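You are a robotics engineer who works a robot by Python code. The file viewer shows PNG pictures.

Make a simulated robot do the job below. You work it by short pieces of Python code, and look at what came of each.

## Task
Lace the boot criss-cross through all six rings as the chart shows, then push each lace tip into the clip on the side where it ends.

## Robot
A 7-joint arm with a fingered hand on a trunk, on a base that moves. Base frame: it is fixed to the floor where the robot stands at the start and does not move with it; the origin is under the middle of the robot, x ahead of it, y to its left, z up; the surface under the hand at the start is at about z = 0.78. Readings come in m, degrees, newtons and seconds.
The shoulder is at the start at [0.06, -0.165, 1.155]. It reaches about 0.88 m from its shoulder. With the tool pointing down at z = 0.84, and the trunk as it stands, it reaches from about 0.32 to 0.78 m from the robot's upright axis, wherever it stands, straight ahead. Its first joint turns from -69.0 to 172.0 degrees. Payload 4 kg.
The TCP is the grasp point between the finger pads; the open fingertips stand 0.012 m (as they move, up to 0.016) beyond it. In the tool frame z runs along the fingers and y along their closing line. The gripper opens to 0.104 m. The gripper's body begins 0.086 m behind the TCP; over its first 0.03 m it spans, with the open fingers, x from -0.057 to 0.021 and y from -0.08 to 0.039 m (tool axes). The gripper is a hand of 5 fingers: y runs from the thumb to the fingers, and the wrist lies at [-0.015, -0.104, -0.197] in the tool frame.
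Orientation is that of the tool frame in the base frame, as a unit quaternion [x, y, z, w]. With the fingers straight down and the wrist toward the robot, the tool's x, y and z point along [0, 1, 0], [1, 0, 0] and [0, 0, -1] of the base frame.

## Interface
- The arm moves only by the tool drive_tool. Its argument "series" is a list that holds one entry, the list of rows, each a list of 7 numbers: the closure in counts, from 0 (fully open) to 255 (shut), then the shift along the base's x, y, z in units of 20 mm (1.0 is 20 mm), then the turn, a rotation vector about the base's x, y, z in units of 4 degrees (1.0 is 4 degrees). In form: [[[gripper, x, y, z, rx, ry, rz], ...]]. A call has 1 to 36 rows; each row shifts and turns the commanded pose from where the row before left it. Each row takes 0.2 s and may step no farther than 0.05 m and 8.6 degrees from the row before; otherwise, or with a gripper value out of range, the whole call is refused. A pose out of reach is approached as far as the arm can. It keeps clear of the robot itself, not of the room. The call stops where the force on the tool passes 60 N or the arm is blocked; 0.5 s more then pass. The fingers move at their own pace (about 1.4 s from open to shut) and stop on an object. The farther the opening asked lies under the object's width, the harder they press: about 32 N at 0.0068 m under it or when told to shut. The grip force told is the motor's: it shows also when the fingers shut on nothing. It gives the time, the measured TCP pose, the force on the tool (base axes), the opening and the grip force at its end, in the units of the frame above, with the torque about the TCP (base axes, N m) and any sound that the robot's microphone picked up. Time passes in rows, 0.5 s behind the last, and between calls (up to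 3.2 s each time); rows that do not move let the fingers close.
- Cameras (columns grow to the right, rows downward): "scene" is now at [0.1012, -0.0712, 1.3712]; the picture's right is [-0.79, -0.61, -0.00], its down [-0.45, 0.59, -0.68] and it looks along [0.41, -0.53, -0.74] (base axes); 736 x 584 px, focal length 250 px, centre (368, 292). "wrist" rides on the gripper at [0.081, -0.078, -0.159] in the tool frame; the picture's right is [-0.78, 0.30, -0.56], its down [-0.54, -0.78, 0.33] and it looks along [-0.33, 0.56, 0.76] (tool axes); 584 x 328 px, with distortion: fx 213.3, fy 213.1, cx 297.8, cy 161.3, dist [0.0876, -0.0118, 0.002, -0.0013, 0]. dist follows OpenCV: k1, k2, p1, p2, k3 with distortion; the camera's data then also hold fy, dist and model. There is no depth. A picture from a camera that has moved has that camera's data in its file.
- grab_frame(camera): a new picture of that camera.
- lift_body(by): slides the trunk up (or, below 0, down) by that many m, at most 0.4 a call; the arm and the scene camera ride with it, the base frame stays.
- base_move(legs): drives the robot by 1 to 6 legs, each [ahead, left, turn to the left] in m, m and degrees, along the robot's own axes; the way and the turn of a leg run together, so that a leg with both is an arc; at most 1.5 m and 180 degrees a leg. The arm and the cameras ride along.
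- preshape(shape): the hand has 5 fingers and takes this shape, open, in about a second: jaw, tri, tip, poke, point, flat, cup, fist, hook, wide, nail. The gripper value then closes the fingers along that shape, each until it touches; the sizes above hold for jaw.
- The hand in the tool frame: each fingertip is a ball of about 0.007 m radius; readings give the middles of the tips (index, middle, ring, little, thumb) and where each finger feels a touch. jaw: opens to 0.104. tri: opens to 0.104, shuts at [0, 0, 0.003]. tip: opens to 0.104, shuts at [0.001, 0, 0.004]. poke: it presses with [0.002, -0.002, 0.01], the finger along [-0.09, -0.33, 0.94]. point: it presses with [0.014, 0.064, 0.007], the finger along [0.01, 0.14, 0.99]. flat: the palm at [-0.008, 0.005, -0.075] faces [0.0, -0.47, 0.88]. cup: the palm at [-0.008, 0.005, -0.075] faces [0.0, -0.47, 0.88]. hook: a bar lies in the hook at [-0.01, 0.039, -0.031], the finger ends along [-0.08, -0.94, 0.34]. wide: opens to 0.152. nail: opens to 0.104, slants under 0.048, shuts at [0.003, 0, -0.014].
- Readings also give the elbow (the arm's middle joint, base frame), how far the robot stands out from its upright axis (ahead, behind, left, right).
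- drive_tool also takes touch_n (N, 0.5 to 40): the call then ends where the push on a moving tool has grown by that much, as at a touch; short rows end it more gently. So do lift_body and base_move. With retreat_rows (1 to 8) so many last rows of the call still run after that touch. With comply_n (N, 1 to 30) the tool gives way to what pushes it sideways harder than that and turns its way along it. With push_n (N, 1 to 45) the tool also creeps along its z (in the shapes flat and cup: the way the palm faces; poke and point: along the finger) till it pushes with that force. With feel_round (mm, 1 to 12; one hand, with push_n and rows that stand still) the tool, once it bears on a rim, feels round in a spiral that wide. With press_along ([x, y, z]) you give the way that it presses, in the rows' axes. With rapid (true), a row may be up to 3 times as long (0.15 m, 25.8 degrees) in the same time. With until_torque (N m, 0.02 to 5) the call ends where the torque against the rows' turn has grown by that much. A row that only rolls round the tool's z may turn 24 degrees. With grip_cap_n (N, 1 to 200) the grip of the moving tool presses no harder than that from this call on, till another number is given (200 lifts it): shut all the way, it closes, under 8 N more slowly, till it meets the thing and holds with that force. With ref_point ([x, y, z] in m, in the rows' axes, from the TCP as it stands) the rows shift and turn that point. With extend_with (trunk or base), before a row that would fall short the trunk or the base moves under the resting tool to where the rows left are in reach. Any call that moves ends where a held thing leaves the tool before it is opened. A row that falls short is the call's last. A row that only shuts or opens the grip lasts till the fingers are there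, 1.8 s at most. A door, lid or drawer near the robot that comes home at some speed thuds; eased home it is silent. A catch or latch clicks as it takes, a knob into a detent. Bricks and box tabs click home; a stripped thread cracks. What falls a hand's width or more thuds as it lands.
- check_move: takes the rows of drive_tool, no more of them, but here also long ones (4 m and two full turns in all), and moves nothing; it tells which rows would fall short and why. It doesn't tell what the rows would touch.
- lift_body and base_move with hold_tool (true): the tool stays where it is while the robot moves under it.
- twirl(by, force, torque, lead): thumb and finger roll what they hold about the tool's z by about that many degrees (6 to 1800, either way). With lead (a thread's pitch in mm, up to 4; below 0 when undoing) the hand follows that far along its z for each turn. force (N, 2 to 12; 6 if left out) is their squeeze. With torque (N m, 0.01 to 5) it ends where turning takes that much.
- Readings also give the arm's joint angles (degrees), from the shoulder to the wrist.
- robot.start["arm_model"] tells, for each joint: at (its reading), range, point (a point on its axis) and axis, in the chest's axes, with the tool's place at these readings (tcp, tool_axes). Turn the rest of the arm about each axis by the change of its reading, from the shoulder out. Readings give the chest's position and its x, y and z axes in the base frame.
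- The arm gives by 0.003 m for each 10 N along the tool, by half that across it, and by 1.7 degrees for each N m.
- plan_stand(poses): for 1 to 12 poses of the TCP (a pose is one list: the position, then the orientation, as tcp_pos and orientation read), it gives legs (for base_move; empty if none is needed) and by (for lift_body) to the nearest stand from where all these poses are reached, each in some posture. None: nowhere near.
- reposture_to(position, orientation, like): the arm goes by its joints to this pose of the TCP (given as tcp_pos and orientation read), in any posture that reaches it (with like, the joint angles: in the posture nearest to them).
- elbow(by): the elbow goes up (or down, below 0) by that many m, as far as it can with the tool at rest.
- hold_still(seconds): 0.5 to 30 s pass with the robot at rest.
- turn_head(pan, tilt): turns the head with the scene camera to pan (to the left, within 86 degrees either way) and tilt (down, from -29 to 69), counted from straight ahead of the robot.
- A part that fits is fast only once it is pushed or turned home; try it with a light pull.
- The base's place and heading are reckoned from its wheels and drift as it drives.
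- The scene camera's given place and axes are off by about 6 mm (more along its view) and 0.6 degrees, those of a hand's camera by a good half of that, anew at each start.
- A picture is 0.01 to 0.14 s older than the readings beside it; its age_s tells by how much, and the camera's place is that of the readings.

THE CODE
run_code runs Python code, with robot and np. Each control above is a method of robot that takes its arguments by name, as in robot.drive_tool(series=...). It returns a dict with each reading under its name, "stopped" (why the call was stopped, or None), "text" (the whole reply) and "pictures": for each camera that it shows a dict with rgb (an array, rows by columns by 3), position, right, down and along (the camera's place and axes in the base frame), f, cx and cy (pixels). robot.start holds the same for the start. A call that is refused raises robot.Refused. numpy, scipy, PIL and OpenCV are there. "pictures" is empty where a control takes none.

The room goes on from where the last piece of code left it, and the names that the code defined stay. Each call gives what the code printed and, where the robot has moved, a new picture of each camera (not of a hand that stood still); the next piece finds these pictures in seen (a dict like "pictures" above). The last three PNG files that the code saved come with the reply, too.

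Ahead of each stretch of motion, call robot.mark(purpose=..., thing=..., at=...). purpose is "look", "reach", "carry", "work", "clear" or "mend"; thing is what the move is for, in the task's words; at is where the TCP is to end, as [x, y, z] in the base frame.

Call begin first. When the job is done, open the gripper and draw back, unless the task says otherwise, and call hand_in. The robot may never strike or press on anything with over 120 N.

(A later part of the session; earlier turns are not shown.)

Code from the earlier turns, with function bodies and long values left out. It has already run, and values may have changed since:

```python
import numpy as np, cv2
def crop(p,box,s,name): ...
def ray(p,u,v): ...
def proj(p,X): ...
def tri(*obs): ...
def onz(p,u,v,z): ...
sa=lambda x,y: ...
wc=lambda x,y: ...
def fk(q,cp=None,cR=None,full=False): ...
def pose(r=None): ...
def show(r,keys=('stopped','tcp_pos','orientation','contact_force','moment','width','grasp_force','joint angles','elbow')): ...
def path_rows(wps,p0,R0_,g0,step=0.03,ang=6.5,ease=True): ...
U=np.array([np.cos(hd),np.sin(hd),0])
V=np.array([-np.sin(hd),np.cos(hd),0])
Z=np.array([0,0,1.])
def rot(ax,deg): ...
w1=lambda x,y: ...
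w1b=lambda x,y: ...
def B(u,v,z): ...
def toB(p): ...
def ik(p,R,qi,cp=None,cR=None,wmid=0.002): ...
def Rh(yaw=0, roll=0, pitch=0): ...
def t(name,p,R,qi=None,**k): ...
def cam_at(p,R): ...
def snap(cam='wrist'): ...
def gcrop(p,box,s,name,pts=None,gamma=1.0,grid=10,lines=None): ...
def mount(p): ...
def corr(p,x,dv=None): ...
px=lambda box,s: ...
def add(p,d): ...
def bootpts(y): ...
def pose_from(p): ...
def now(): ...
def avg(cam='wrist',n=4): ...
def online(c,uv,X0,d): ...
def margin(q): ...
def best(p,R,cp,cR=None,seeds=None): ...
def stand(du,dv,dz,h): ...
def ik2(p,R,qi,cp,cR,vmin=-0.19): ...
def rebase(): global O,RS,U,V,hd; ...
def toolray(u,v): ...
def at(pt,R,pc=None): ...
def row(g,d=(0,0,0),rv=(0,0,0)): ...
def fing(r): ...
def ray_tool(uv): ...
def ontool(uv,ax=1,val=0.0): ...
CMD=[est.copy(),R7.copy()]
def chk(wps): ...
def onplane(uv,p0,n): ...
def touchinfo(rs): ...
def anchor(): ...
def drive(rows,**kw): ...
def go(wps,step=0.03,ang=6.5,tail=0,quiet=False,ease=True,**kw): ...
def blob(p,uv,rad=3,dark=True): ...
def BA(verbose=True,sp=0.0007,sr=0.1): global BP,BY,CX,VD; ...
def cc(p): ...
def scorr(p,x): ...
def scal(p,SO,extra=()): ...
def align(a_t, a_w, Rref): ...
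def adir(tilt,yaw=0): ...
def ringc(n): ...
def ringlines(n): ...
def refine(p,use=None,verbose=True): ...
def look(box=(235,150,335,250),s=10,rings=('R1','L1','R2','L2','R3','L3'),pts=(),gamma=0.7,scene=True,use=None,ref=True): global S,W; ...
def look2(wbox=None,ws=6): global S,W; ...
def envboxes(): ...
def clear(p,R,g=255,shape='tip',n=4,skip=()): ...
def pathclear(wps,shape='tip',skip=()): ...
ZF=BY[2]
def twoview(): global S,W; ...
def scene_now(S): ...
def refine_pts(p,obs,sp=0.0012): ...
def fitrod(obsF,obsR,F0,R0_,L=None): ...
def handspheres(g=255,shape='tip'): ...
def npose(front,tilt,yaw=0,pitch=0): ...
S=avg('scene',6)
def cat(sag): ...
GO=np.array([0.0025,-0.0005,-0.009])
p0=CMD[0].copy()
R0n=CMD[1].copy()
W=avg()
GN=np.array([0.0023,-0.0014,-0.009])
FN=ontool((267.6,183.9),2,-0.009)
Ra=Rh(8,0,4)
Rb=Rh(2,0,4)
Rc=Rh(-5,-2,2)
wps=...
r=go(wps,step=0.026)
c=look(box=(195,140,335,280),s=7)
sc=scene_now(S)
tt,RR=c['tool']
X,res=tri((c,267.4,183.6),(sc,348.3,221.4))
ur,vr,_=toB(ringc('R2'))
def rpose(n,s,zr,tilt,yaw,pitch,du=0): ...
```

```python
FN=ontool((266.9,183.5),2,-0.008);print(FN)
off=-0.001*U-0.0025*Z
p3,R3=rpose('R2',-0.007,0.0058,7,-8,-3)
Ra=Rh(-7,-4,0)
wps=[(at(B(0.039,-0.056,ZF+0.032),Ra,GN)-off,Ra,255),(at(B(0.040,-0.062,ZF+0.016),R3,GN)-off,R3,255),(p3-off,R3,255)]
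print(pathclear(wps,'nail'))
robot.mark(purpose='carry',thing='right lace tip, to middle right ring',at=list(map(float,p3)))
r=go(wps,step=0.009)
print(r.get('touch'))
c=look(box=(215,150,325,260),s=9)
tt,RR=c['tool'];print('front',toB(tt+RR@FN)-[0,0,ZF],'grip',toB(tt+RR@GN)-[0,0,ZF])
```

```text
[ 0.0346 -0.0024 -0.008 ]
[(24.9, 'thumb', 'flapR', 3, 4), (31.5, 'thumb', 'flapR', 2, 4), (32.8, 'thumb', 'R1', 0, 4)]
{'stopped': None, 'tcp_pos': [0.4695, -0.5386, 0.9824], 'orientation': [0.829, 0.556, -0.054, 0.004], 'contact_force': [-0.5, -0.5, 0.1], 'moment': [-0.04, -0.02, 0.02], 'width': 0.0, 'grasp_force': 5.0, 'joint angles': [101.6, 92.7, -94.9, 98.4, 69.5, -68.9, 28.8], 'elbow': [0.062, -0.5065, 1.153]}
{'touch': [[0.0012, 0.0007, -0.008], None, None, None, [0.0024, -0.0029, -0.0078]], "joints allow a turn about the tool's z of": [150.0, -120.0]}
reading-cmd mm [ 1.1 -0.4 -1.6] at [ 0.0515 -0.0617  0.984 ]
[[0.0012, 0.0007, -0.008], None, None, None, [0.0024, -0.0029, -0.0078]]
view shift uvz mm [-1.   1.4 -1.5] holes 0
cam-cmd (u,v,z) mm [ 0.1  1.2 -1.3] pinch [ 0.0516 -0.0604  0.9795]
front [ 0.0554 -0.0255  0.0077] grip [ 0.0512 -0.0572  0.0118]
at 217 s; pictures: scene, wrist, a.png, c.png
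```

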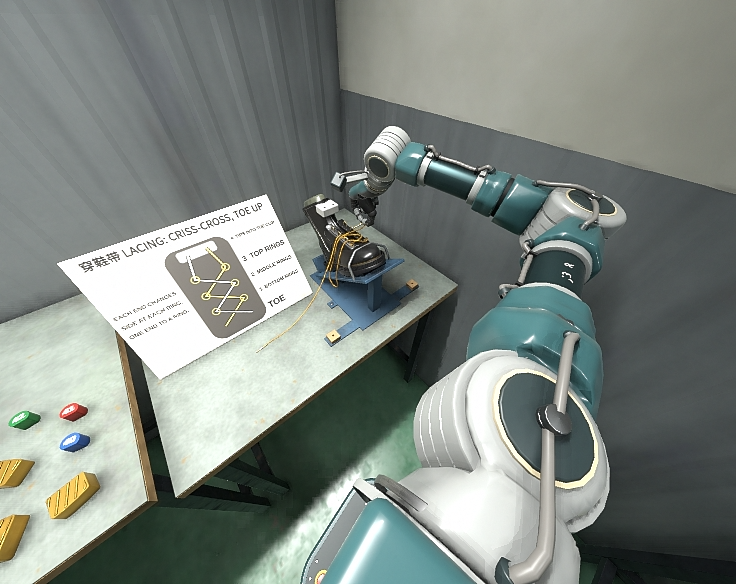

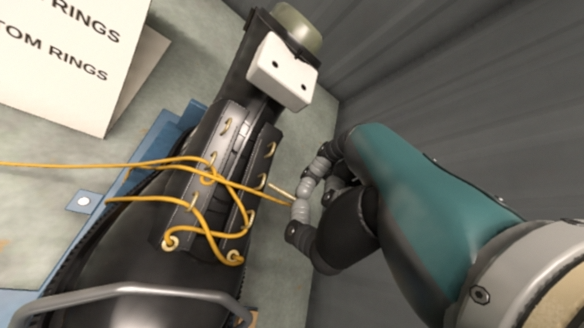

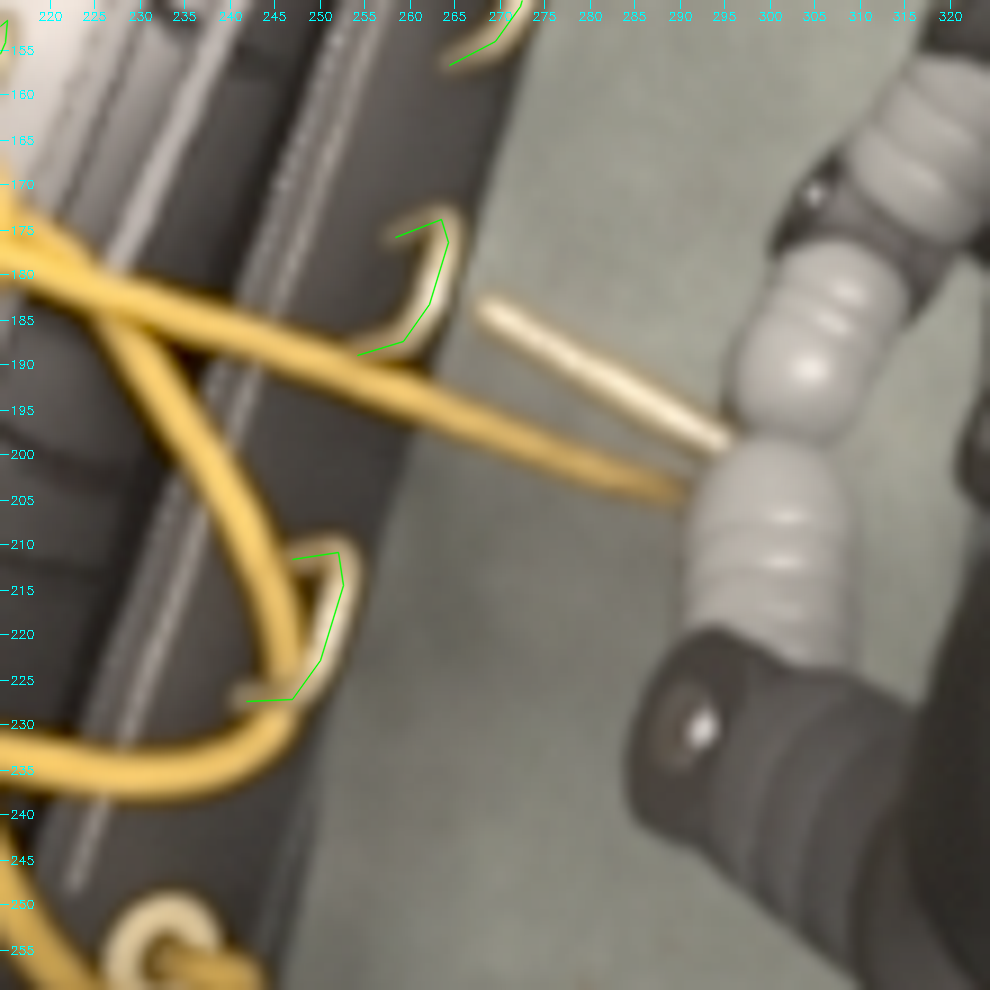

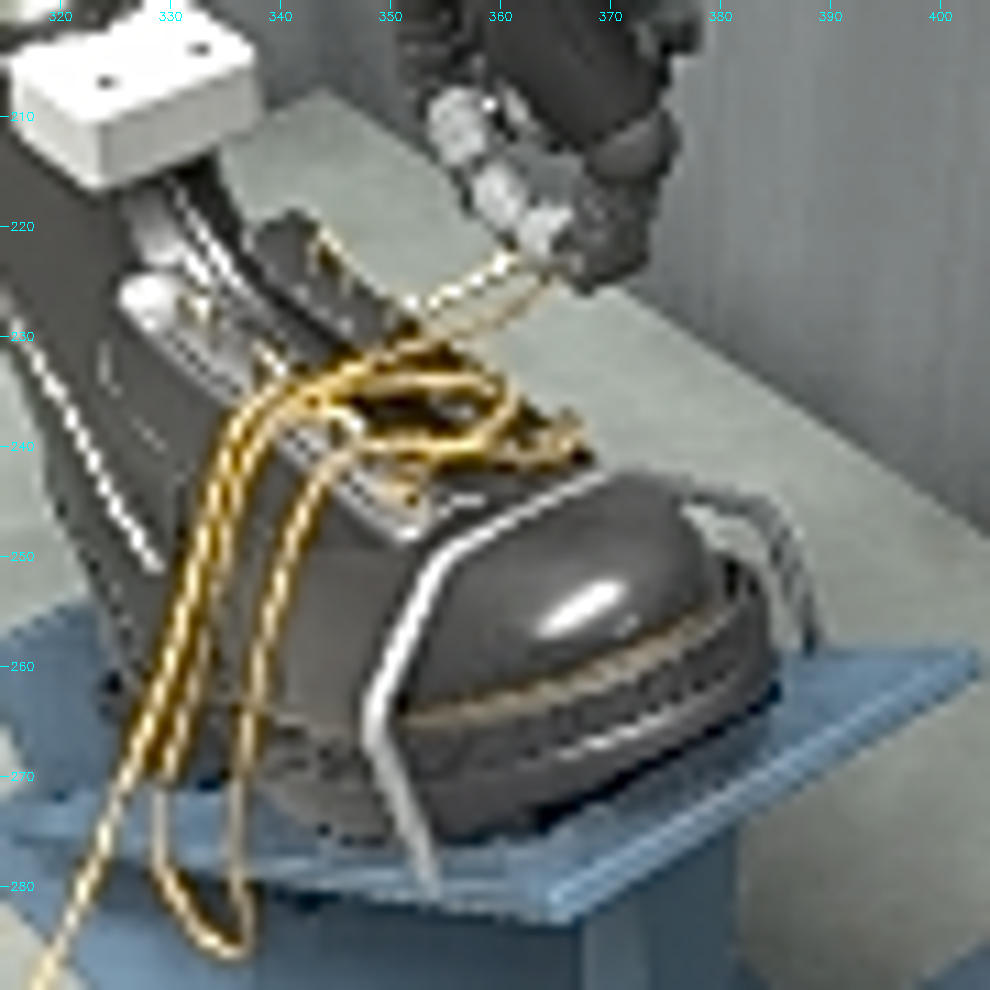

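```python
off=0.0001*U+0.0005*V-0.0014*Z
wps=[]
for s,zr,ti,yw in ((-0.003,0.0055,7,-8),(0.008,0.0055,6,-9),(0.017,0.0055,4.5,-10)):
    p,R=rpose('R2',s,zr,ti,yw,-3,0.0003);wps.append((p-off,R,255))
robot.mark(purpose='work',thing='right lace tip, through middle right ring',at=list(map(float,wps[-1][0])))
r=go(wps,step=0.004)
print(r.get('touch'),r['contact_force'])
c=look(box=(235,155,325,245),s=11,scene=False)
tt,RR=c['tool'];print('front',toB(tt+RR@FN)-[0,0,ZF],'grip',toB(tt+RR@GN)-[0,0,ZF]);print(clear(tt,RR,255,'nail'))
```

```text
{'stopped': None, 'tcp_pos': [0.4756, -0.5149, 0.9778], 'orientation': [0.839, 0.543, -0.035, -0.009], 'contact_force': [0.4, -0.1, 0.4], 'moment': [-0.03, -0.04, -0.01], 'width': 0.0, 'grasp_force': 5.2, 'joint angles': [100.6, 92.0, -94.9, 100.6, 69.4, -68.7, 34.9], 'elbow': [0.0698, -0.5059, 1.1536]}
{'touch': [[0.0017, 0.0012, -0.008], None, None, None, [0.0022, -0.0033, -0.0087]], "joints allow a turn about the tool's z of": [150.0, -130.0]}
reading-cmd mm [ 0.1  0.8 -1. ] at [ 0.0535 -0.0382  0.9788]
[[0.0017, 0.0012, -0.008], None, None, None, [0.0022, -0.0033, -0.0087]] [0.4, -0.1, 0.4]
view shift uvz mm [-0.8 -0.4 -1.3] holes 2
cam-cmd (u,v,z) mm [-0.   0.8 -1.3] pinch [ 0.0535 -0.0371  0.9744]
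front [ 0.0584 -0.0027  0.0042] grip [ 0.0531 -0.0345  0.0068]
[(np.float64(3.7), 'th3', 'R1'), (np.float64(4.1), 'thumb', 'R2'), (np.float64(4.4), 'thIP', 'R1'), (np.float64(4.6), 'th2', 'R1')]
at 219 s; pictures: scene, wrist, a.png
```

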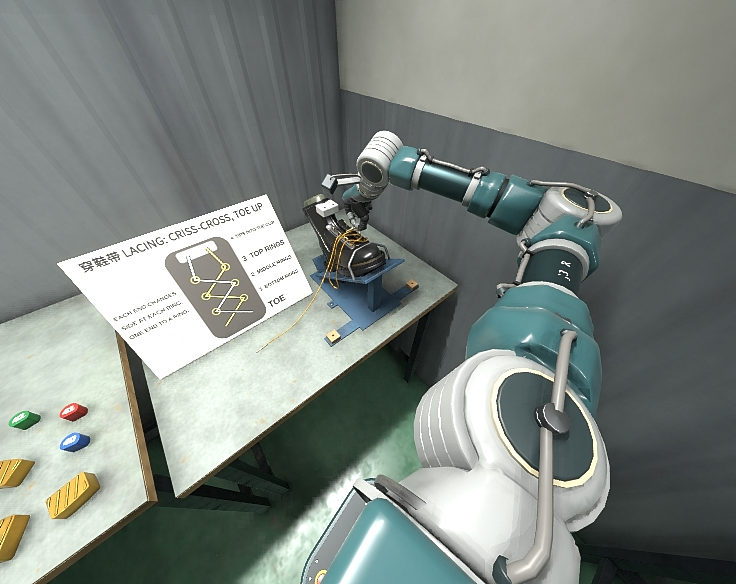

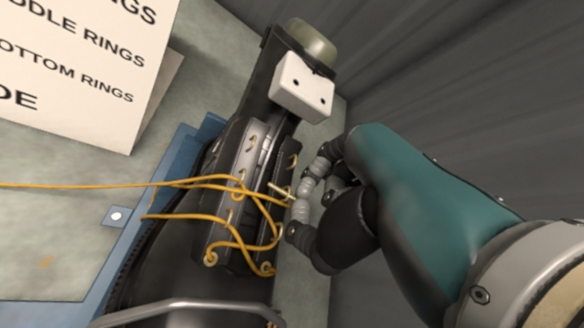

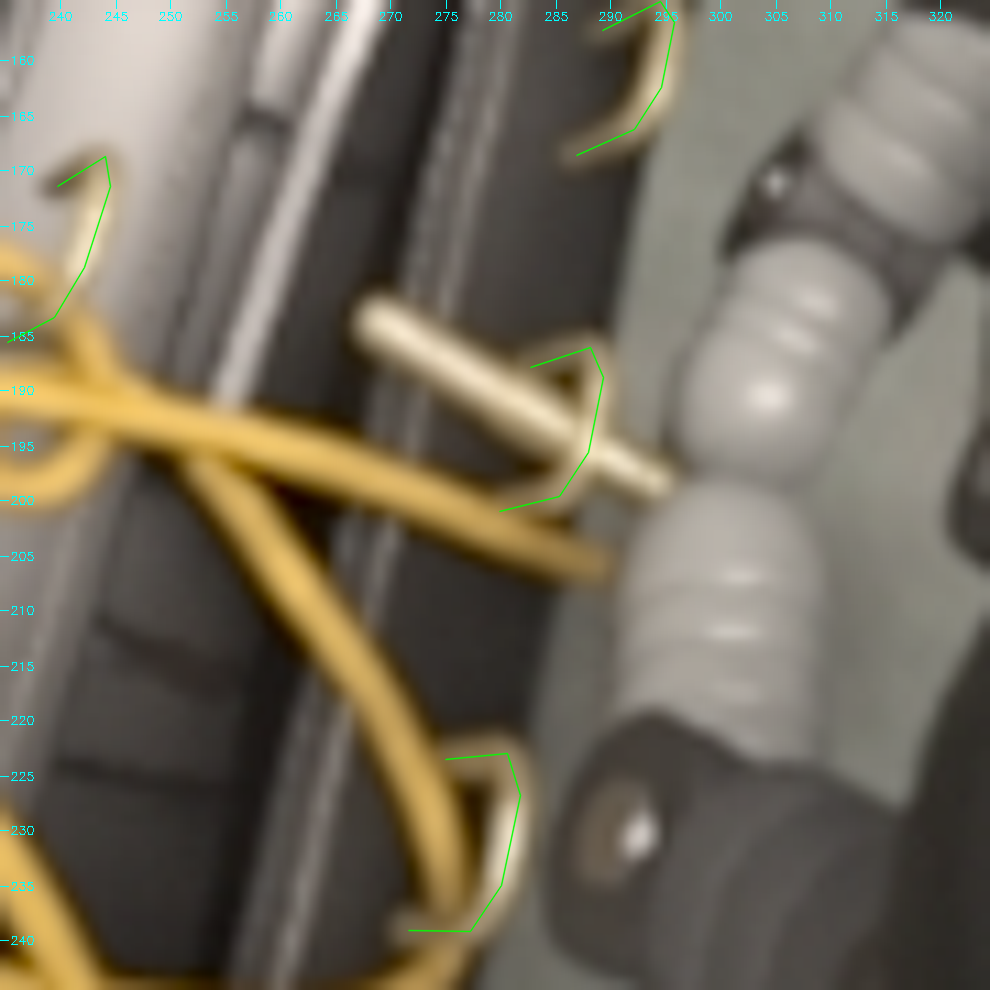

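```python
off=0.0008*V-0.0013*Z
p,R=rpose('R2',0.024,0.0052,3,-10,-3,0.0008)
r=go([(p-off,R,255)],step=0.002,touch_n=2.2)
print(r.get('touch'),r['contact_force'])
Rc=CMD[1].copy();cur=CMD[0]+Rc@GN;print('grip',toB(cur)-[0,0,ZF])
pa=at(B(0.056,-0.030,ZF+0.021),Rc,GN)
robot.mark(purpose='reach',thing='right lace tip, in the gap past middle right ring',at=list(map(float,pa)))
drive([[236]+list(-0.0008*V/0.02)+[0,0,0],[236,0,0,0,0,0,0]])
r=go([(at(cur-0.002*V+0.008*Z,Rc,GN),Rc,234),(pa,Rc,232)],step=0.008)
c=look(box=(235,155,325,245),s=11,scene=True)
tt,RR=c['tool'];print('grip',toB(tt+RR@GN)-[0,0,ZF])
```

```text
{'stopped': "stopped in row 5: the force on the tool changed by as much as was asked; the commanded pose now lies on the row's line, as far along as the tool got", 'tcp_pos': [0.4779, -0.5123, 0.9769], 'orientation': [0.839, 0.543, -0.028, -0.017], 'contact_force': [-0.3, -1.3, 0.7], 'moment': [0.0, 0.01, 0.03], 'width': 0.0, 'grasp_force': 4.8, 'joint angles': [100.3, 91.8, -94.9, 100.3, 70.2, -68.0, 35.1], 'elbow': [0.071, -0.5048, 1.1536]}
{'touch': [[0.0011, 0.001, -0.0077], None, None, None, [0.0023, -0.0047, -0.009]], "joints allow a turn about the tool's z of": [150.0, -130.0], 'stopped in row 5': "the force on the tool changed by as much as was asked; the commanded pose now lies on the row's line, as far along as the tool got"}
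reading-cmd mm [ 0.2 -0.6 -0. ] at [ 0.0548 -0.0337  0.9769]
[[0.0011, 0.001, -0.0077], None, None, None, [0.0023, -0.0047, -0.009]] [-0.3, -1.3, 0.7]
grip [ 0.0544 -0.031   0.0062]
{'stopped': None, 'tcp_pos': [0.4777, -0.512, 0.991], 'orientation': [0.84, 0.542, -0.028, -0.017], 'contact_force': [0.1, -1.0, -0.5], 'moment': [-0.02, -0.01, -0.01], 'width': 0.0086, 'grasp_force': 0.2, 'joint angles': [101.1, 91.3, -93.2, 100.0, 70.9, -70.4, 34.4], 'elbow': [0.072, -0.5071, 1.1532]}
{"joints allow a turn about the tool's z of": [150.0, -120.0]}
reading-cmd mm [-1.8 -1.  -0.7] at [ 0.0563 -0.0327  0.9917]
view shift uvz mm [ 0.1 -0.  -1.8] holes 2
cam-cmd (u,v,z) mm [-0.9 -0.  -0.9] pinch [ 0.0555 -0.0324  0.9877]
grip [ 0.0551 -0.03    0.0201]
at 223 s; pictures: scene, wrist, a.png, c.png
```

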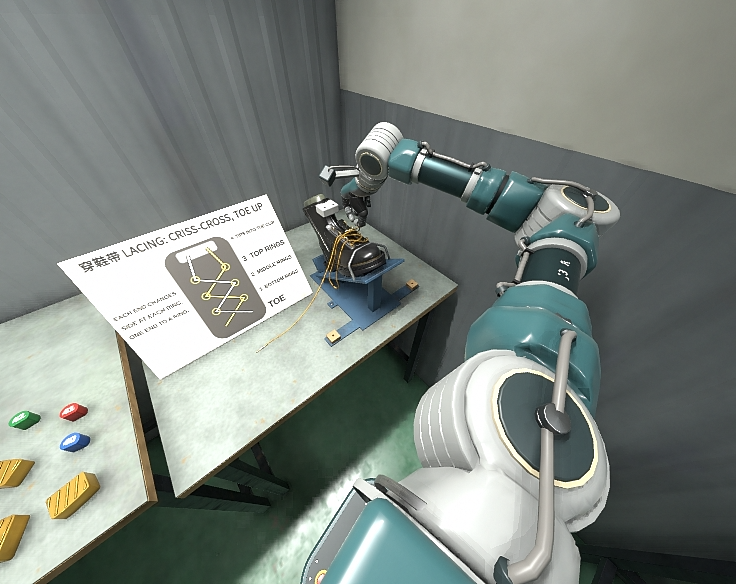

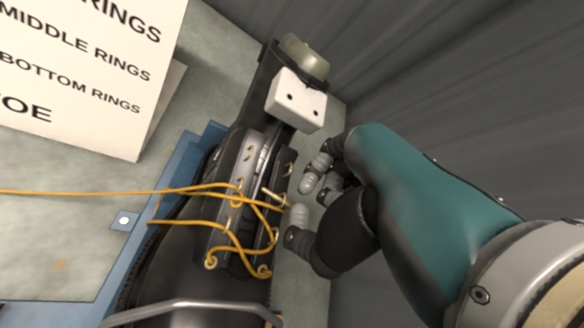

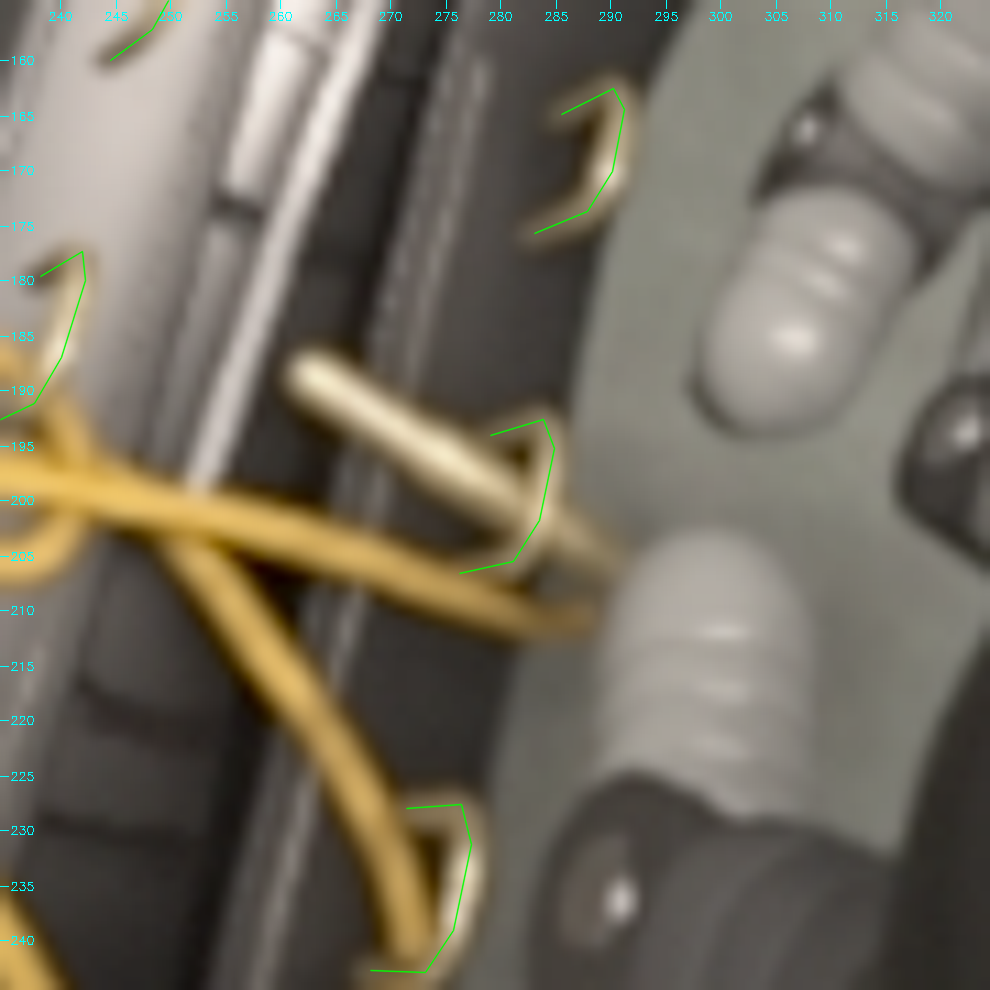

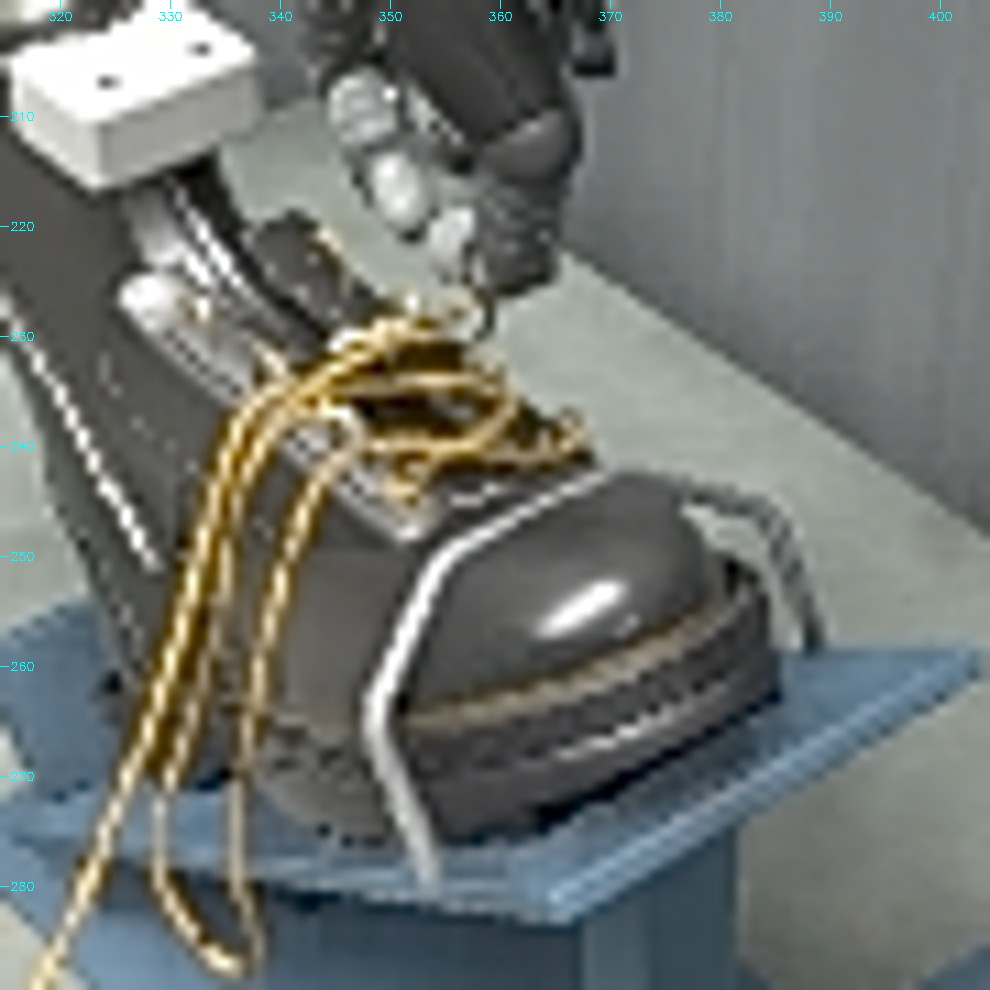

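```python
for z in (0.001,0.002,0.004): print(z,toB(onz(c,260.8,187.5,ZF+z)),toB(onz(c,290,205.3,ZF+z)))
EB=envboxes();LO=np.array([[a[0] for a in e[1:]] for e in EB]);HI=np.array([[a[1] for a in e[1:]] for e in EB])
M3=np.array([U,V,Z]);O3=B(0,0,0)
def fclear(p,R,g,shape,det=False):
    H=handspheres(g,shape);C=np.array([h[:3] for h in H]);rr=np.array([h[3] for h in H])
    q=(p+C@R.T-O3)@M3.T
    d=np.linalg.norm(np.maximum(0,np.maximum(LO[None]-q[:,None],q[:,None]-HI[None])),axis=2)-rr[:,None]
    if det:
        i=np.dstack(np.unravel_index(np.argsort(d.ravel())[:4],d.shape))[0];return [(round(float(d[a,b])*1000,1),H[a][4],EB[b][0]) for a,b in i]
    return d.min()
import itertools
for s in (0.008,0.012,0.016,0.019):
    best=[]
    for yw,pi,ti,zr in itertools.product(range(-40,1,5),range(0,31,3),(8,12,16,20),(0.0055,0.007)):
        if zr-np.sin(np.radians(ti))*min(s,0.0102/np.cos(np.radians(yw)))<0.002: continue
        p,R=rpose('L3',s,zr,ti,yw,pi);best.append((fclear(p,R,255,'nail'),yw,pi,ti,zr))
    best.sort(reverse=True)
    for lim in (-40,-30,-25):
        b=[x for x in best if x[1]>=lim][0];p,R=rpose('L3',s,b[4],b[3],b[1],b[2]);print(s,b[1:],toB(p+R@FN)-[0,0,ZF],fclear(p,R,255,'nail',True))
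```

```text
0.001 [ 0.0611 -0.0007  0.9807] [ 0.0546 -0.0328  0.9807]
0.002 [ 0.0608 -0.0003  0.9817] [ 0.0543 -0.0323  0.9817]
0.004 [0.0601 0.0005 0.9837] [ 0.0537 -0.0311  0.9837]
0.008 (-5, 30, 20, 0.007) [0.0861 0.0273 0.0043] [(4.6, 'idxPIP', 'clip'), (6.1, 'thM', 'L1'), (6.2, 'thIP', 'flapL'), (6.4, 'thIP', 'flapR')]
0.008 (-5, 30, 20, 0.007) [0.0861 0.0273 0.0043] [(4.6, 'idxPIP', 'clip'), (6.1, 'thM', 'L1'), (6.2, 'thIP', 'flapL'), (6.4, 'thIP', 'flapR')]
0.008 (-5, 30, 20, 0.007) [0.0861 0.0273 0.0043] [(4.6, 'idxPIP', 'clip'), (6.1, 'thM', 'L1'), (6.2, 'thIP', 'flapL'), (6.4, 'thIP', 'flapR')]
0.012 (0, 30, 20, 0.007) [0.0855 0.0311 0.0029] [(3.1, 'idxPIP', 'clip'), (4.7, 'thIP', 'flapL'), (5.5, 'thIP', 'flapR'), (5.9, 'thM', 'L1')]
0.012 (0, 30, 20, 0.007) [0.0855 0.0311 0.0029] [(3.1, 'idxPIP', 'clip'), (4.7, 'thIP', 'flapL'), (5.5, 'thIP', 'flapR'), (5.9, 'thM', 'L1')]
0.012 (0, 30, 20, 0.007) [0.0855 0.0311 0.0029] [(3.1, 'idxPIP', 'clip'), (4.7, 'thIP', 'flapL'), (5.5, 'thIP', 'flapR'), (5.9, 'thM', 'L1')]
0.016 (0, 30, 20, 0.007) [0.0855 0.0348 0.0015] [(2.1, 'thIP', 'flapL'), (2.5, 'idxPIP', 'clip'), (2.6, 'thM', 'L1'), (3.5, 'thIP', 'L2')]
0.016 (0, 30, 20, 0.007) [0.0855 0.0348 0.0015] [(2.1, 'thIP', 'flapL'), (2.5, 'idxPIP', 'clip'), (2.6, 'thM', 'L1'), (3.5, 'thIP', 'L2')]
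0.016 (0, 30, 20, 0.007) [0.0855 0.0348 0.0015] [(2.1, 'thIP', 'flapL'), (2.5, 'idxPIP', 'clip'), (2.6, 'thM', 'L1'), (3.5, 'thIP', 'L2')]
0.019 (0, 30, 20, 0.007) [0.0855 0.0376 0.0005] [(0.4, 'thM', 'L1'), (0.6, 'thIP', 'flapL'), (0.6, 'thIP', 'L2'), (2.0, 'idxPIP', 'clip')]
0.019 (0, 30, 20, 0.007) [0.0855 0.0376 0.0005] [(0.4, 'thM', 'L1'), (0.6, 'thIP', 'flapL'), (0.6, 'thIP', 'L2'), (2.0, 'idxPIP', 'clip')]
0.019 (0, 30, 20, 0.007) [0.0855 0.0376 0.0005] [(0.4, 'thM', 'L1'), (0.6, 'thIP', 'flapL'), (0.6, 'thIP', 'L2'), (2.0, 'idxPIP', 'clip')]
at 223 s; pictures: none, as the robot has not moved
```

```python
_hs2=handspheres
def handspheres(g=255,shape='tip'):
    H=_hs2(g,shape)
    if shape=='tip':
        yi=0.008+max(0,(255-g))/255*0.052
        H=H+[(x,yi-0.003,0.0105,0.001,'inail') for x in (-0.004,0.005)]+[(x,-yi,0.011,0.001,'tnail') for x in (-0.005,0.005)]
    else:
        yi=0.0075+max(0,(250-g))/255*0.058
        H=H+[(x,y,-0.0078,0.001,'nail') for x in (-0.002,0.007) for y in (yi-0.008,yi+0.002,-yi+0.003,-yi-0.006)]
    return H
EB=envboxes()+[('strands',(0.037,0.050),(0.004,0.03),(ZF,ZF+0.006)),('strands0',(0.0,0.052),(-0.03,0.03),(ZF-0.005,ZF+0.002))]
LO=np.array([[a[0] for a in e[1:]] for e in EB]);HI=np.array([[a[1] for a in e[1:]] for e in EB])
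def rp2(n,s,zr,tilt,yaw,pitch,F,G):
    a=adir(tilt,yaw);R=align(F-G,a,Rh(yaw,-tilt,pitch));return at(ringc(n)+zr*Z+s*a,R,F),R
FT0,GT0=np.array([0.031,0,0.0038]),np.array([0.0005,0,0.0036])
for shape,F,G in (('nail',FN,GN),('tip',FT0,GT0)):
  for s in (0.008,0.012,0.016,0.019):
    best=[]
    for yw,pi,ti,zr in itertools.product(range(-35,11,5),range(0,34,3),(8,12,16,20,24),(0.0055,0.007)):
        if zr-np.sin(np.radians(ti))*min(s,0.0102/np.cos(np.radians(yw)))<0.002: continue
        p,R=rp2('L3',s,zr,ti,yw,pi,F,G);best.append((fclear(p,R,255,shape),yw,pi,ti,zr))
    best.sort(reverse=True)
    b=best[0];p,R=rp2('L3',s,b[4],b[3],b[1],b[2],F,G);print(shape,s,b[1:],toB(p+R@F)-[0,0,ZF],fclear(p,R,255,shape,True))
```

```text
nail 0.008 (5, 30, 24, 0.007) [0.0848 0.0271 0.0037] [(3.3, 'thIP', 'R2'), (3.5, 'thIP', 'strands'), (3.8, 'idxPIP', 'clip'), (3.9, 'thIP', 'strands0')]
nail 0.012 (10, 30, 24, 0.007) [0.0836 0.0306 0.0021] [(2.1, 'thIP', 'strands'), (2.3, 'thIP', 'strands0'), (3.1, 'idxPIP', 'clip'), (3.6, 'thIP', 'R2')]
nail 0.016 (10, 27, 24, 0.007) [0.0829 0.0342 0.0005] [(-0.4, 'thIP', 'strands'), (0.5, 'idxPIP', 'clip'), (2.4, 'thIP', 'strands0'), (4.5, 'idx3', 'clip')]
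nail 0.019 (10, 24, 24, 0.007) [ 0.0825  0.0369 -0.0007] [(-1.6, 'idxPIP', 'clip'), (-0.9, 'thIP', 'strands'), (2.9, 'thIP', 'strands0'), (3.1, 'midPIP', 'clip')]
tip 0.008 (0, 24, 24, 0.007) [0.0855 0.0271 0.0037] [(8.0, 'tnail', 'flapR'), (8.0, 'thumb', 'flapR'), (8.2, 'tnail', 'R3'), (8.2, 'tnail', 'flapR')]
tip 0.012 (10, 21, 24, 0.007) [0.0836 0.0306 0.0021] [(5.7, 'tnail', 'flapL'), (5.9, 'idxPIP', 'clip'), (6.6, 'idxDIP', 'clip'), (6.9, 'tnail', 'flapR')]
tip 0.016 (10, 18, 24, 0.007) [0.0829 0.0342 0.0005] [(2.0, 'tnail', 'flapL'), (3.5, 'idxPIP', 'clip'), (4.4, 'idx', 'L3'), (5.0, 'thumb', 'flapL')]
tip 0.019 (5, 15, 24, 0.007) [ 0.084   0.0371 -0.0007] [(0.4, 'tnail', 'flapL'), (0.5, 'idxPIP', 'clip'), (2.1, 'thumb2', 'L2'), (2.3, 'idx', 'L3')]
at 223 s; pictures: none, as the robot has not moved
```

```python
Rn=Rh(-8,2,0)
off=-0.0005*U+0.0003*V-0.001*Z
P=lambda u,v,z:at(B(u,v,ZF+z),Rn,GN)-off
wps=[(P(0.050,-0.050,0.016),Rn,245),(P(0.0485,-0.054,0.004),Rn,250),(P(0.0485,-0.053,-0.004),Rn,250)]
w2=[(P(0.0505,-0.040,-0.0035),Rn,250),(P(0.0512,-0.0365,0.001),Rn,250),(P(0.052,-0.033,0.0032),Rn,250)]
for w in wps+w2: print(fclear(w[0]+off,w[1],w[2],'nail',True)[:2])
robot.mark(purpose='work',thing='right lace tip, push on through middle right ring',at=list(map(float,w2[-1][0])))
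r=go(wps,step=0.01)
r=go(w2[:1],step=0.004,touch_n=3)
print(r.get('touch'))
c=look(box=(235,155,325,245),s=11,scene=False)
tt,RR=c['tool'];print('grip',toB(tt+RR@GN)-[0,0,ZF])
```

```text
[(17.7, 'nail', 'strands0'), (18.6, 'nail', 'strands0')]
[(16.4, 'thumb', 'strands0'), (16.6, 'nail', 'strands0')]
[(12.0, 'thIP', 'strands0'), (12.9, 'th3', 'strands0')]
[(1.0, 'thumb', 'strands0'), (1.4, 'thumb', 'flapR')]
[(-0.9, 'nail', 'strands0'), (-0.9, 'nail', 'flapR')]
[(-0.8, 'nail', 'strands0'), (-0.8, 'nail', 'strands0')]
{'stopped': None, 'tcp_pos': [0.4675, -0.5329, 0.9682], 'orientation': [0.823, 0.567, 0.019, -0.01], 'contact_force': [-0.3, -0.5, 0.1], 'moment': [0.01, 0.01, -0.01], 'width': 0.0033, 'grasp_force': 0.0, 'joint angles': [98.5, 96.7, -95.2, 99.1, 75.2, -58.6, 27.7], 'elbow': [0.0404, -0.5036, 1.1482]}
{"joints allow a turn about the tool's z of": [170.0, -130.0]}
reading-cmd mm [-0.9 -1.1  0.6] at [ 0.0501 -0.0555  0.9676]
{'stopped': None, 'tcp_pos': [0.473, -0.5199, 0.969], 'orientation': [0.823, 0.568, 0.018, -0.01], 'contact_force': [-0.2, 0.3, -1.1], 'moment': [-0.01, 0.01, -0.01], 'width': 0.0032, 'grasp_force': 0.0, 'joint angles': [98.2, 96.0, -94.8, 100.7, 74.0, -59.2, 30.2], 'elbow': [0.0431, -0.5033, 1.1492]}
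{"joints allow a turn about the tool's z of": [170.0, -130.0]}
reading-cmd mm [-0.2 -0.3  0.9] at [ 0.0521 -0.0425  0.9681]
None
view shift uvz mm [ 0.6  1.4 -1.2] holes 2
cam-cmd (u,v,z) mm [-1.   1.  -0.1] pinch [ 0.0514 -0.0409  0.9649]
grip [ 0.05   -0.0393 -0.0026]
at 226 s; pictures: scene, wrist, a.png
```

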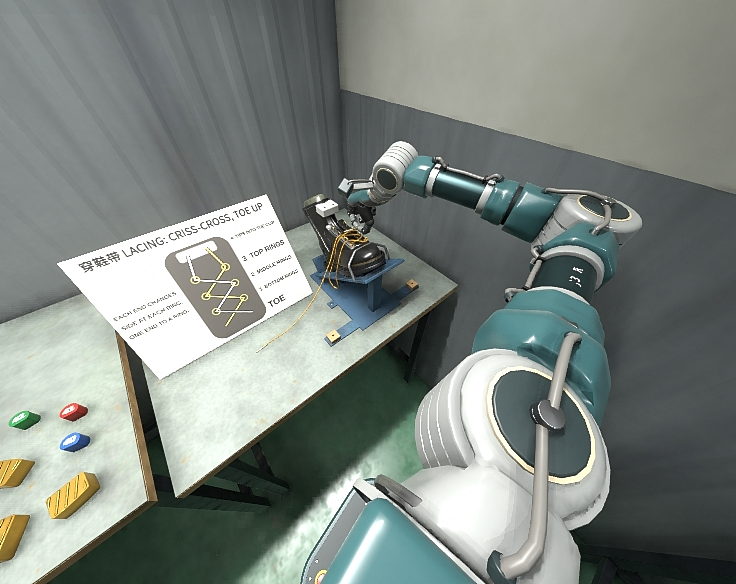

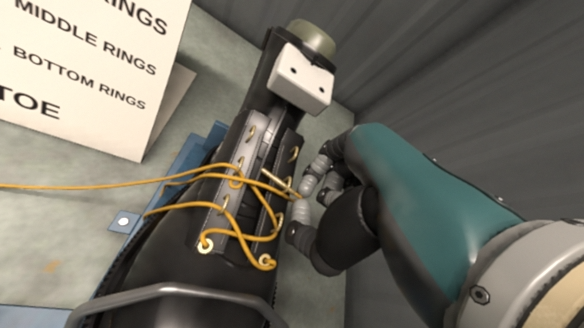

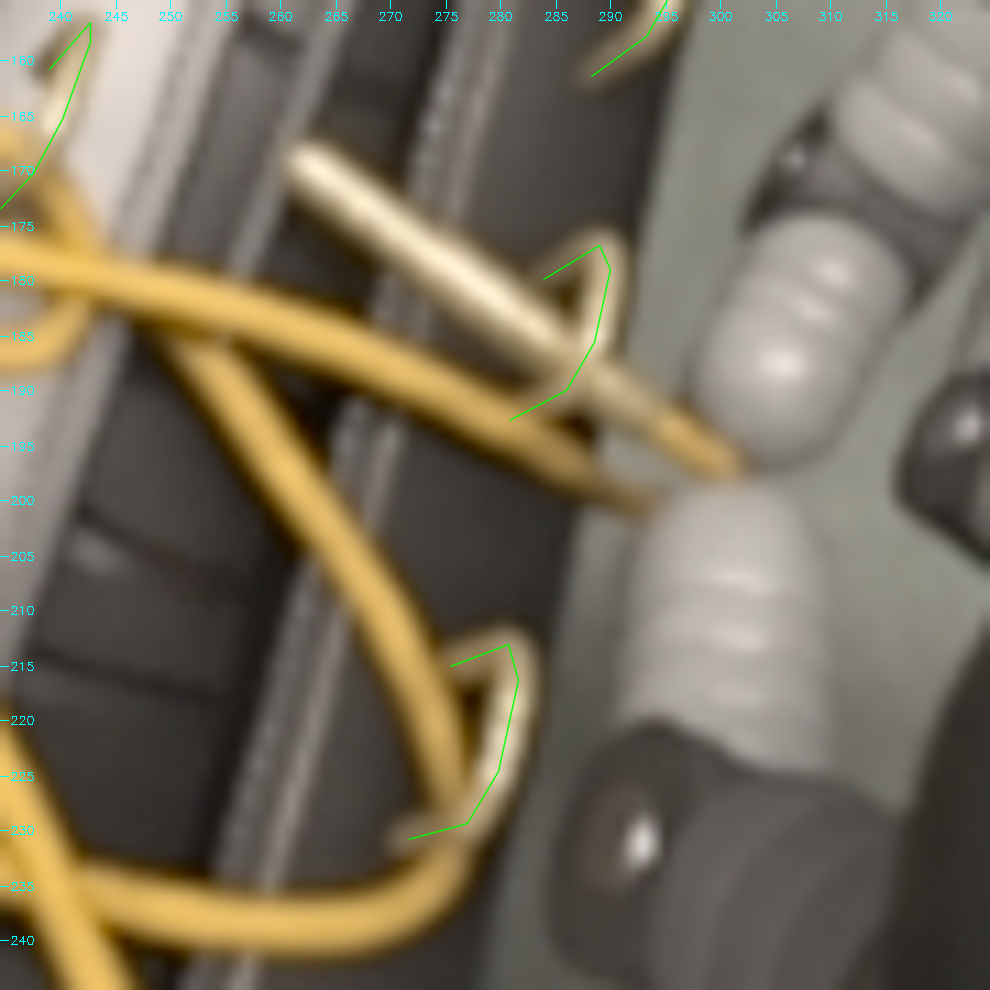

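```python
for z in (0.001,0.002,0.004,0.006): print(z,toB(onz(c,260.6,168.3,ZF+z)),toB(onz(c,294.5,192.3,ZF+z)),toB(onz(c,301.5,197,ZF+z)))
S=avg('scene',6);sc=scene_now(S)
gcrop(S,(335,215,370,245),28,'c.png',gamma=0.9,grid=5,pts=proj(sc,np.array([onz(c,260.6,168.3,ZF+z) for z in (-0.002,0.002,0.006)])),lines=[proj(sc,ringlines('R2'))])
```

```text
0.001 [0.0622 0.0023 0.9807] [ 0.0542 -0.0313  0.9807] [ 0.0527 -0.0387  0.9807]
0.002 [0.0617 0.0026 0.9817] [ 0.0538 -0.0308  0.9817] [ 0.0523 -0.0381  0.9817]
0.004 [0.0606 0.0032 0.9837] [ 0.0528 -0.0298  0.9837] [ 0.0514 -0.037   0.9837]
0.006 [0.0596 0.0037 0.9857] [ 0.0519 -0.0288  0.9857] [ 0.0505 -0.0359  0.9857]
scene shift [-0.0655 -0.2996]
at 226 s; pictures: c.png
```

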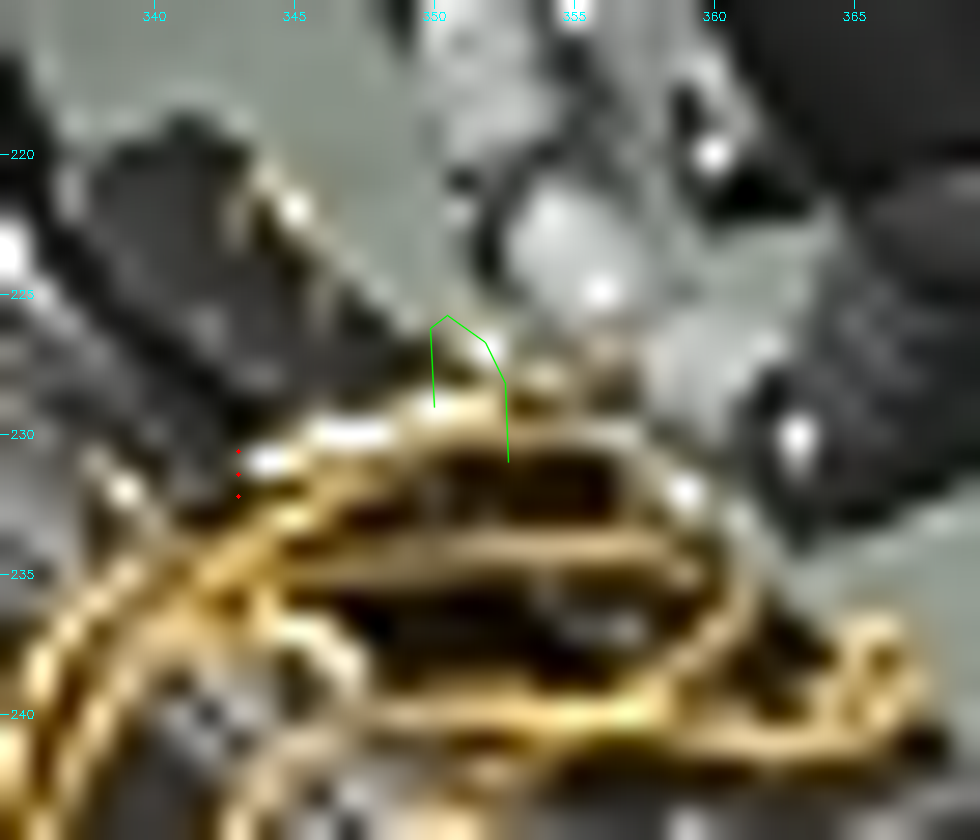

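```python
off=-0.001*U+0.001*V-0.0003*Z
drive([[255,0,0,0,0,0,0]],grip_cap_n=3)
w2=[(P(0.0505,-0.0372,0.0005),Rn,255),(P(0.051,-0.0350,0.003),Rn,255),(P(0.052,-0.0305,0.0036),Rn,255)]
r=go(w2,step=0.003,touch_n=3)
print(r.get('touch'),r['fingertips'][0],r['fingertips'][4])
c=look(box=(235,155,325,245),s=11,scene=False)
tt,RR=c['tool'];print('grip',toB(tt+RR@GN)-[0,0,ZF])
```

```text
{'stopped': None, 'tcp_pos': [0.4773, -0.5123, 0.9771], 'orientation': [0.824, 0.567, 0.019, -0.012], 'contact_force': [-0.3, -1.1, 0.6], 'moment': [-0.01, 0.03, -0.04], 'width': 0.0, 'grasp_force': 2.8, 'joint angles': [98.4, 95.1, -93.9, 101.3, 73.6, -60.7, 31.6], 'elbow': [0.0492, -0.504, 1.1522]}
{"joints allow a turn about the tool's z of": [170.0, -130.0]}
reading-cmd mm [ 0.2 -0.9  2.6] at [ 0.0541 -0.0337  0.9745]
None [0.0044, 0.005, -0.0121] [0.0016, -0.0068, -0.0143]
view shift uvz mm [-0.3  0.3 -1.9] holes 2
cam-cmd (u,v,z) mm [-0.5  0.6  0.9] pinch [ 0.0539 -0.0326  0.9723]
grip [ 0.0525 -0.031   0.0048]
at 228 s; pictures: scene, wrist, a.png
```

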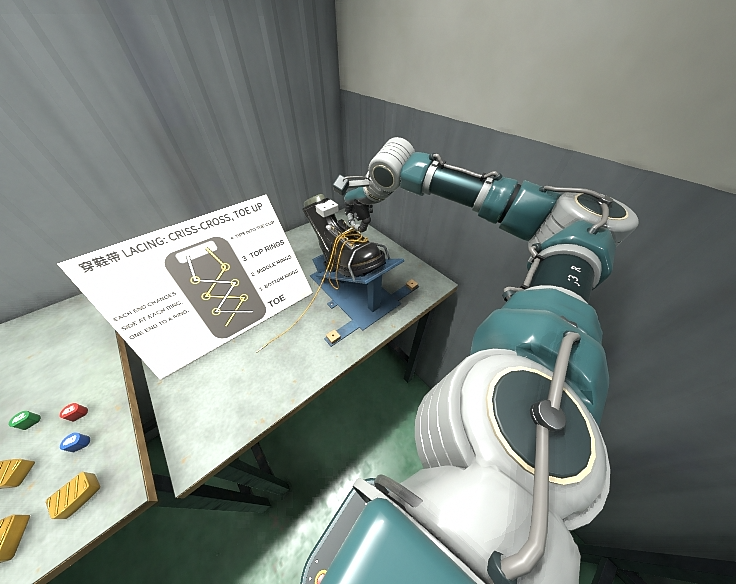

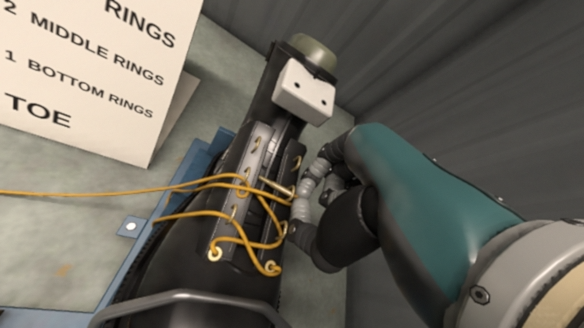

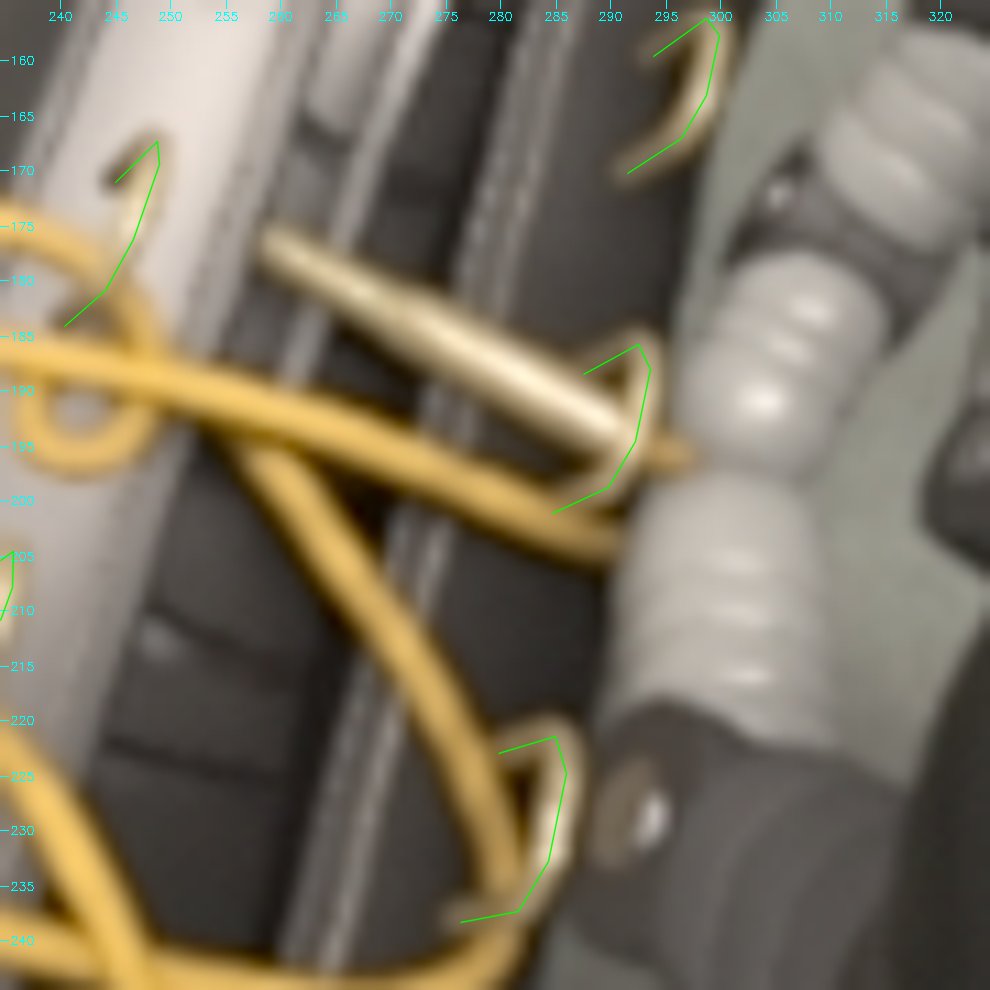

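```python
for z in (-0.002,0,0.002): print(z,toB(onz(c,258.3,176.4,ZF+z)))
for z in (0.004,0.006,0.008): print(z,toB(onz(c,291,193.5,ZF+z)))
print('own lace',toB(onz(c,266,192.7,ZF+0.004)),toB(onz(c,258,190.3,ZF+0.005)),toB(onz(c,274,196,ZF+0.003)))
for yw,ro,pi in ((-10,-5,0),(-10,-5,-4),(-15,-5,0),(-10,-5,4),(0,-5,0),(-20,-5,0)):
    R=Rh(yw,ro,pi)
    print(yw,ro,pi,fclear(at(B(0.0595,-0.0005,ZF+0.0015),R,GO),R,236,'nail',True),fclear(at(B(0.0595,-0.0005,ZF+0.02),R,GO),R,236,'nail',True)[0])
```

```text
-0.002 [0.0623 0.0076 0.9777]
0 [0.0614 0.0082 0.9797]
0.002 [0.0605 0.0087 0.9817]
0.004 [ 0.0565 -0.0222  0.9837]
0.006 [ 0.0556 -0.0212  0.9857]
0.008 [ 0.0547 -0.0202  0.9877]
own lace [ 0.0491 -0.0006  0.9837] [0.0482 0.0065 0.9847] [ 0.0494 -0.0082  0.9827]
-10 -5 0 [(-5.5, 'thumb', 'strands'), (-2.5, 'th2', 'strands'), (-2.1, 'thumb', 'strands0'), (-1.0, 'nail', 'strands0')] (8.2, 'idxPIP', 'clip')
-10 -5 -4 [(-4.8, 'thumb', 'strands'), (-1.2, 'thumb', 'strands0'), (-1.1, 'th2', 'strands'), (-1.0, 'nail', 'strands0')] (6.5, 'idxPIP', 'clip')
-15 -5 0 [(-6.0, 'thumb', 'strands'), (-2.5, 'th2', 'strands'), (-2.1, 'thumb', 'strands0'), (-1.0, 'nail', 'strands0')] (8.7, 'idxPIP', 'clip')
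-10 -5 4 [(-5.9, 'thumb', 'strands'), (-3.9, 'th2', 'strands'), (-2.9, 'thumb', 'strands0'), (-1.0, 'nail', 'strands0')] (10.1, 'idxPIP', 'clip')
0 -5 0 [(-3.6, 'thumb', 'strands'), (-2.1, 'thumb', 'strands0'), (-1.1, 'th2', 'strands'), (-1.0, 'nail', 'strands0')] (8.1, 'idxPIP', 'clip')
-20 -5 0 [(-6.1, 'thumb', 'strands'), (-2.5, 'th2', 'strands'), (-2.1, 'thumb', 'strands0'), (-1.6, 'thIP', 'L1')] (9.5, 'idxPIP', 'clip')
at 228 s; pictures: none, as the robot has not moved
```

```python
Rg=Rh(-9,-6,-7)
off=-0.0005*U+0.0003*V-0.0003*Z
pg=at(B(0.0597,-0.0018,ZF+0.001),Rg,GO)
wps=[(P(0.052,-0.034,0.011),Rn,243),(P(0.055,-0.028,0.021),Rh(-8,-2,-3),236),(at(B(0.059,-0.008,ZF+0.021),Rg,GO)-off,Rg,234),(pg+0.012*Z-off,Rg,234)]
print(pathclear(wps,'nail'))
robot.mark(purpose='reach',thing='right lace tip, in the gap past middle right ring',at=list(map(float,pg)))
r=go(wps,step=0.009)
c=look(box=(255,160,345,250),s=11,scene=True)
tt,RR=c['tool'];print('GO',toB(tt+RR@GO)-[0,0,ZF])
```

```text
[(4.3, 'idxPIP', 'clip', 3, 4), (4.7, 'nail', 'R2', 0, 4), (5.9, 'idxPIP', 'clip', 2, 4)]
{'stopped': None, 'tcp_pos': [0.4883, -0.4846, 0.9859], 'orientation': [0.827, 0.556, -0.075, -0.021], 'contact_force': [0.2, 0.1, 0.5], 'moment': [-0.01, 0.02, 0.01], 'width': 0.0086, 'grasp_force': 0.1, 'joint angles': [98.3, 86.4, -91.2, 100.7, 69.3, -75.5, 36.2], 'elbow': [0.1008, -0.5023, 1.1588]}
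{"joints allow a turn about the tool's z of": [140.0, -120.0]}
reading-cmd mm [0.2 0.3 1.6] at [ 0.0591 -0.0054  0.9843]
view shift uvz mm [-0.8 -0.5 -1.4] holes 1
cam-cmd (u,v,z) mm [-1.9  1.6  0.4] pinch [ 0.057  -0.0037  0.9816]
GO [ 0.0582 -0.0005  0.0137]
at 230 s; pictures: scene, wrist, a.png, c.png
```

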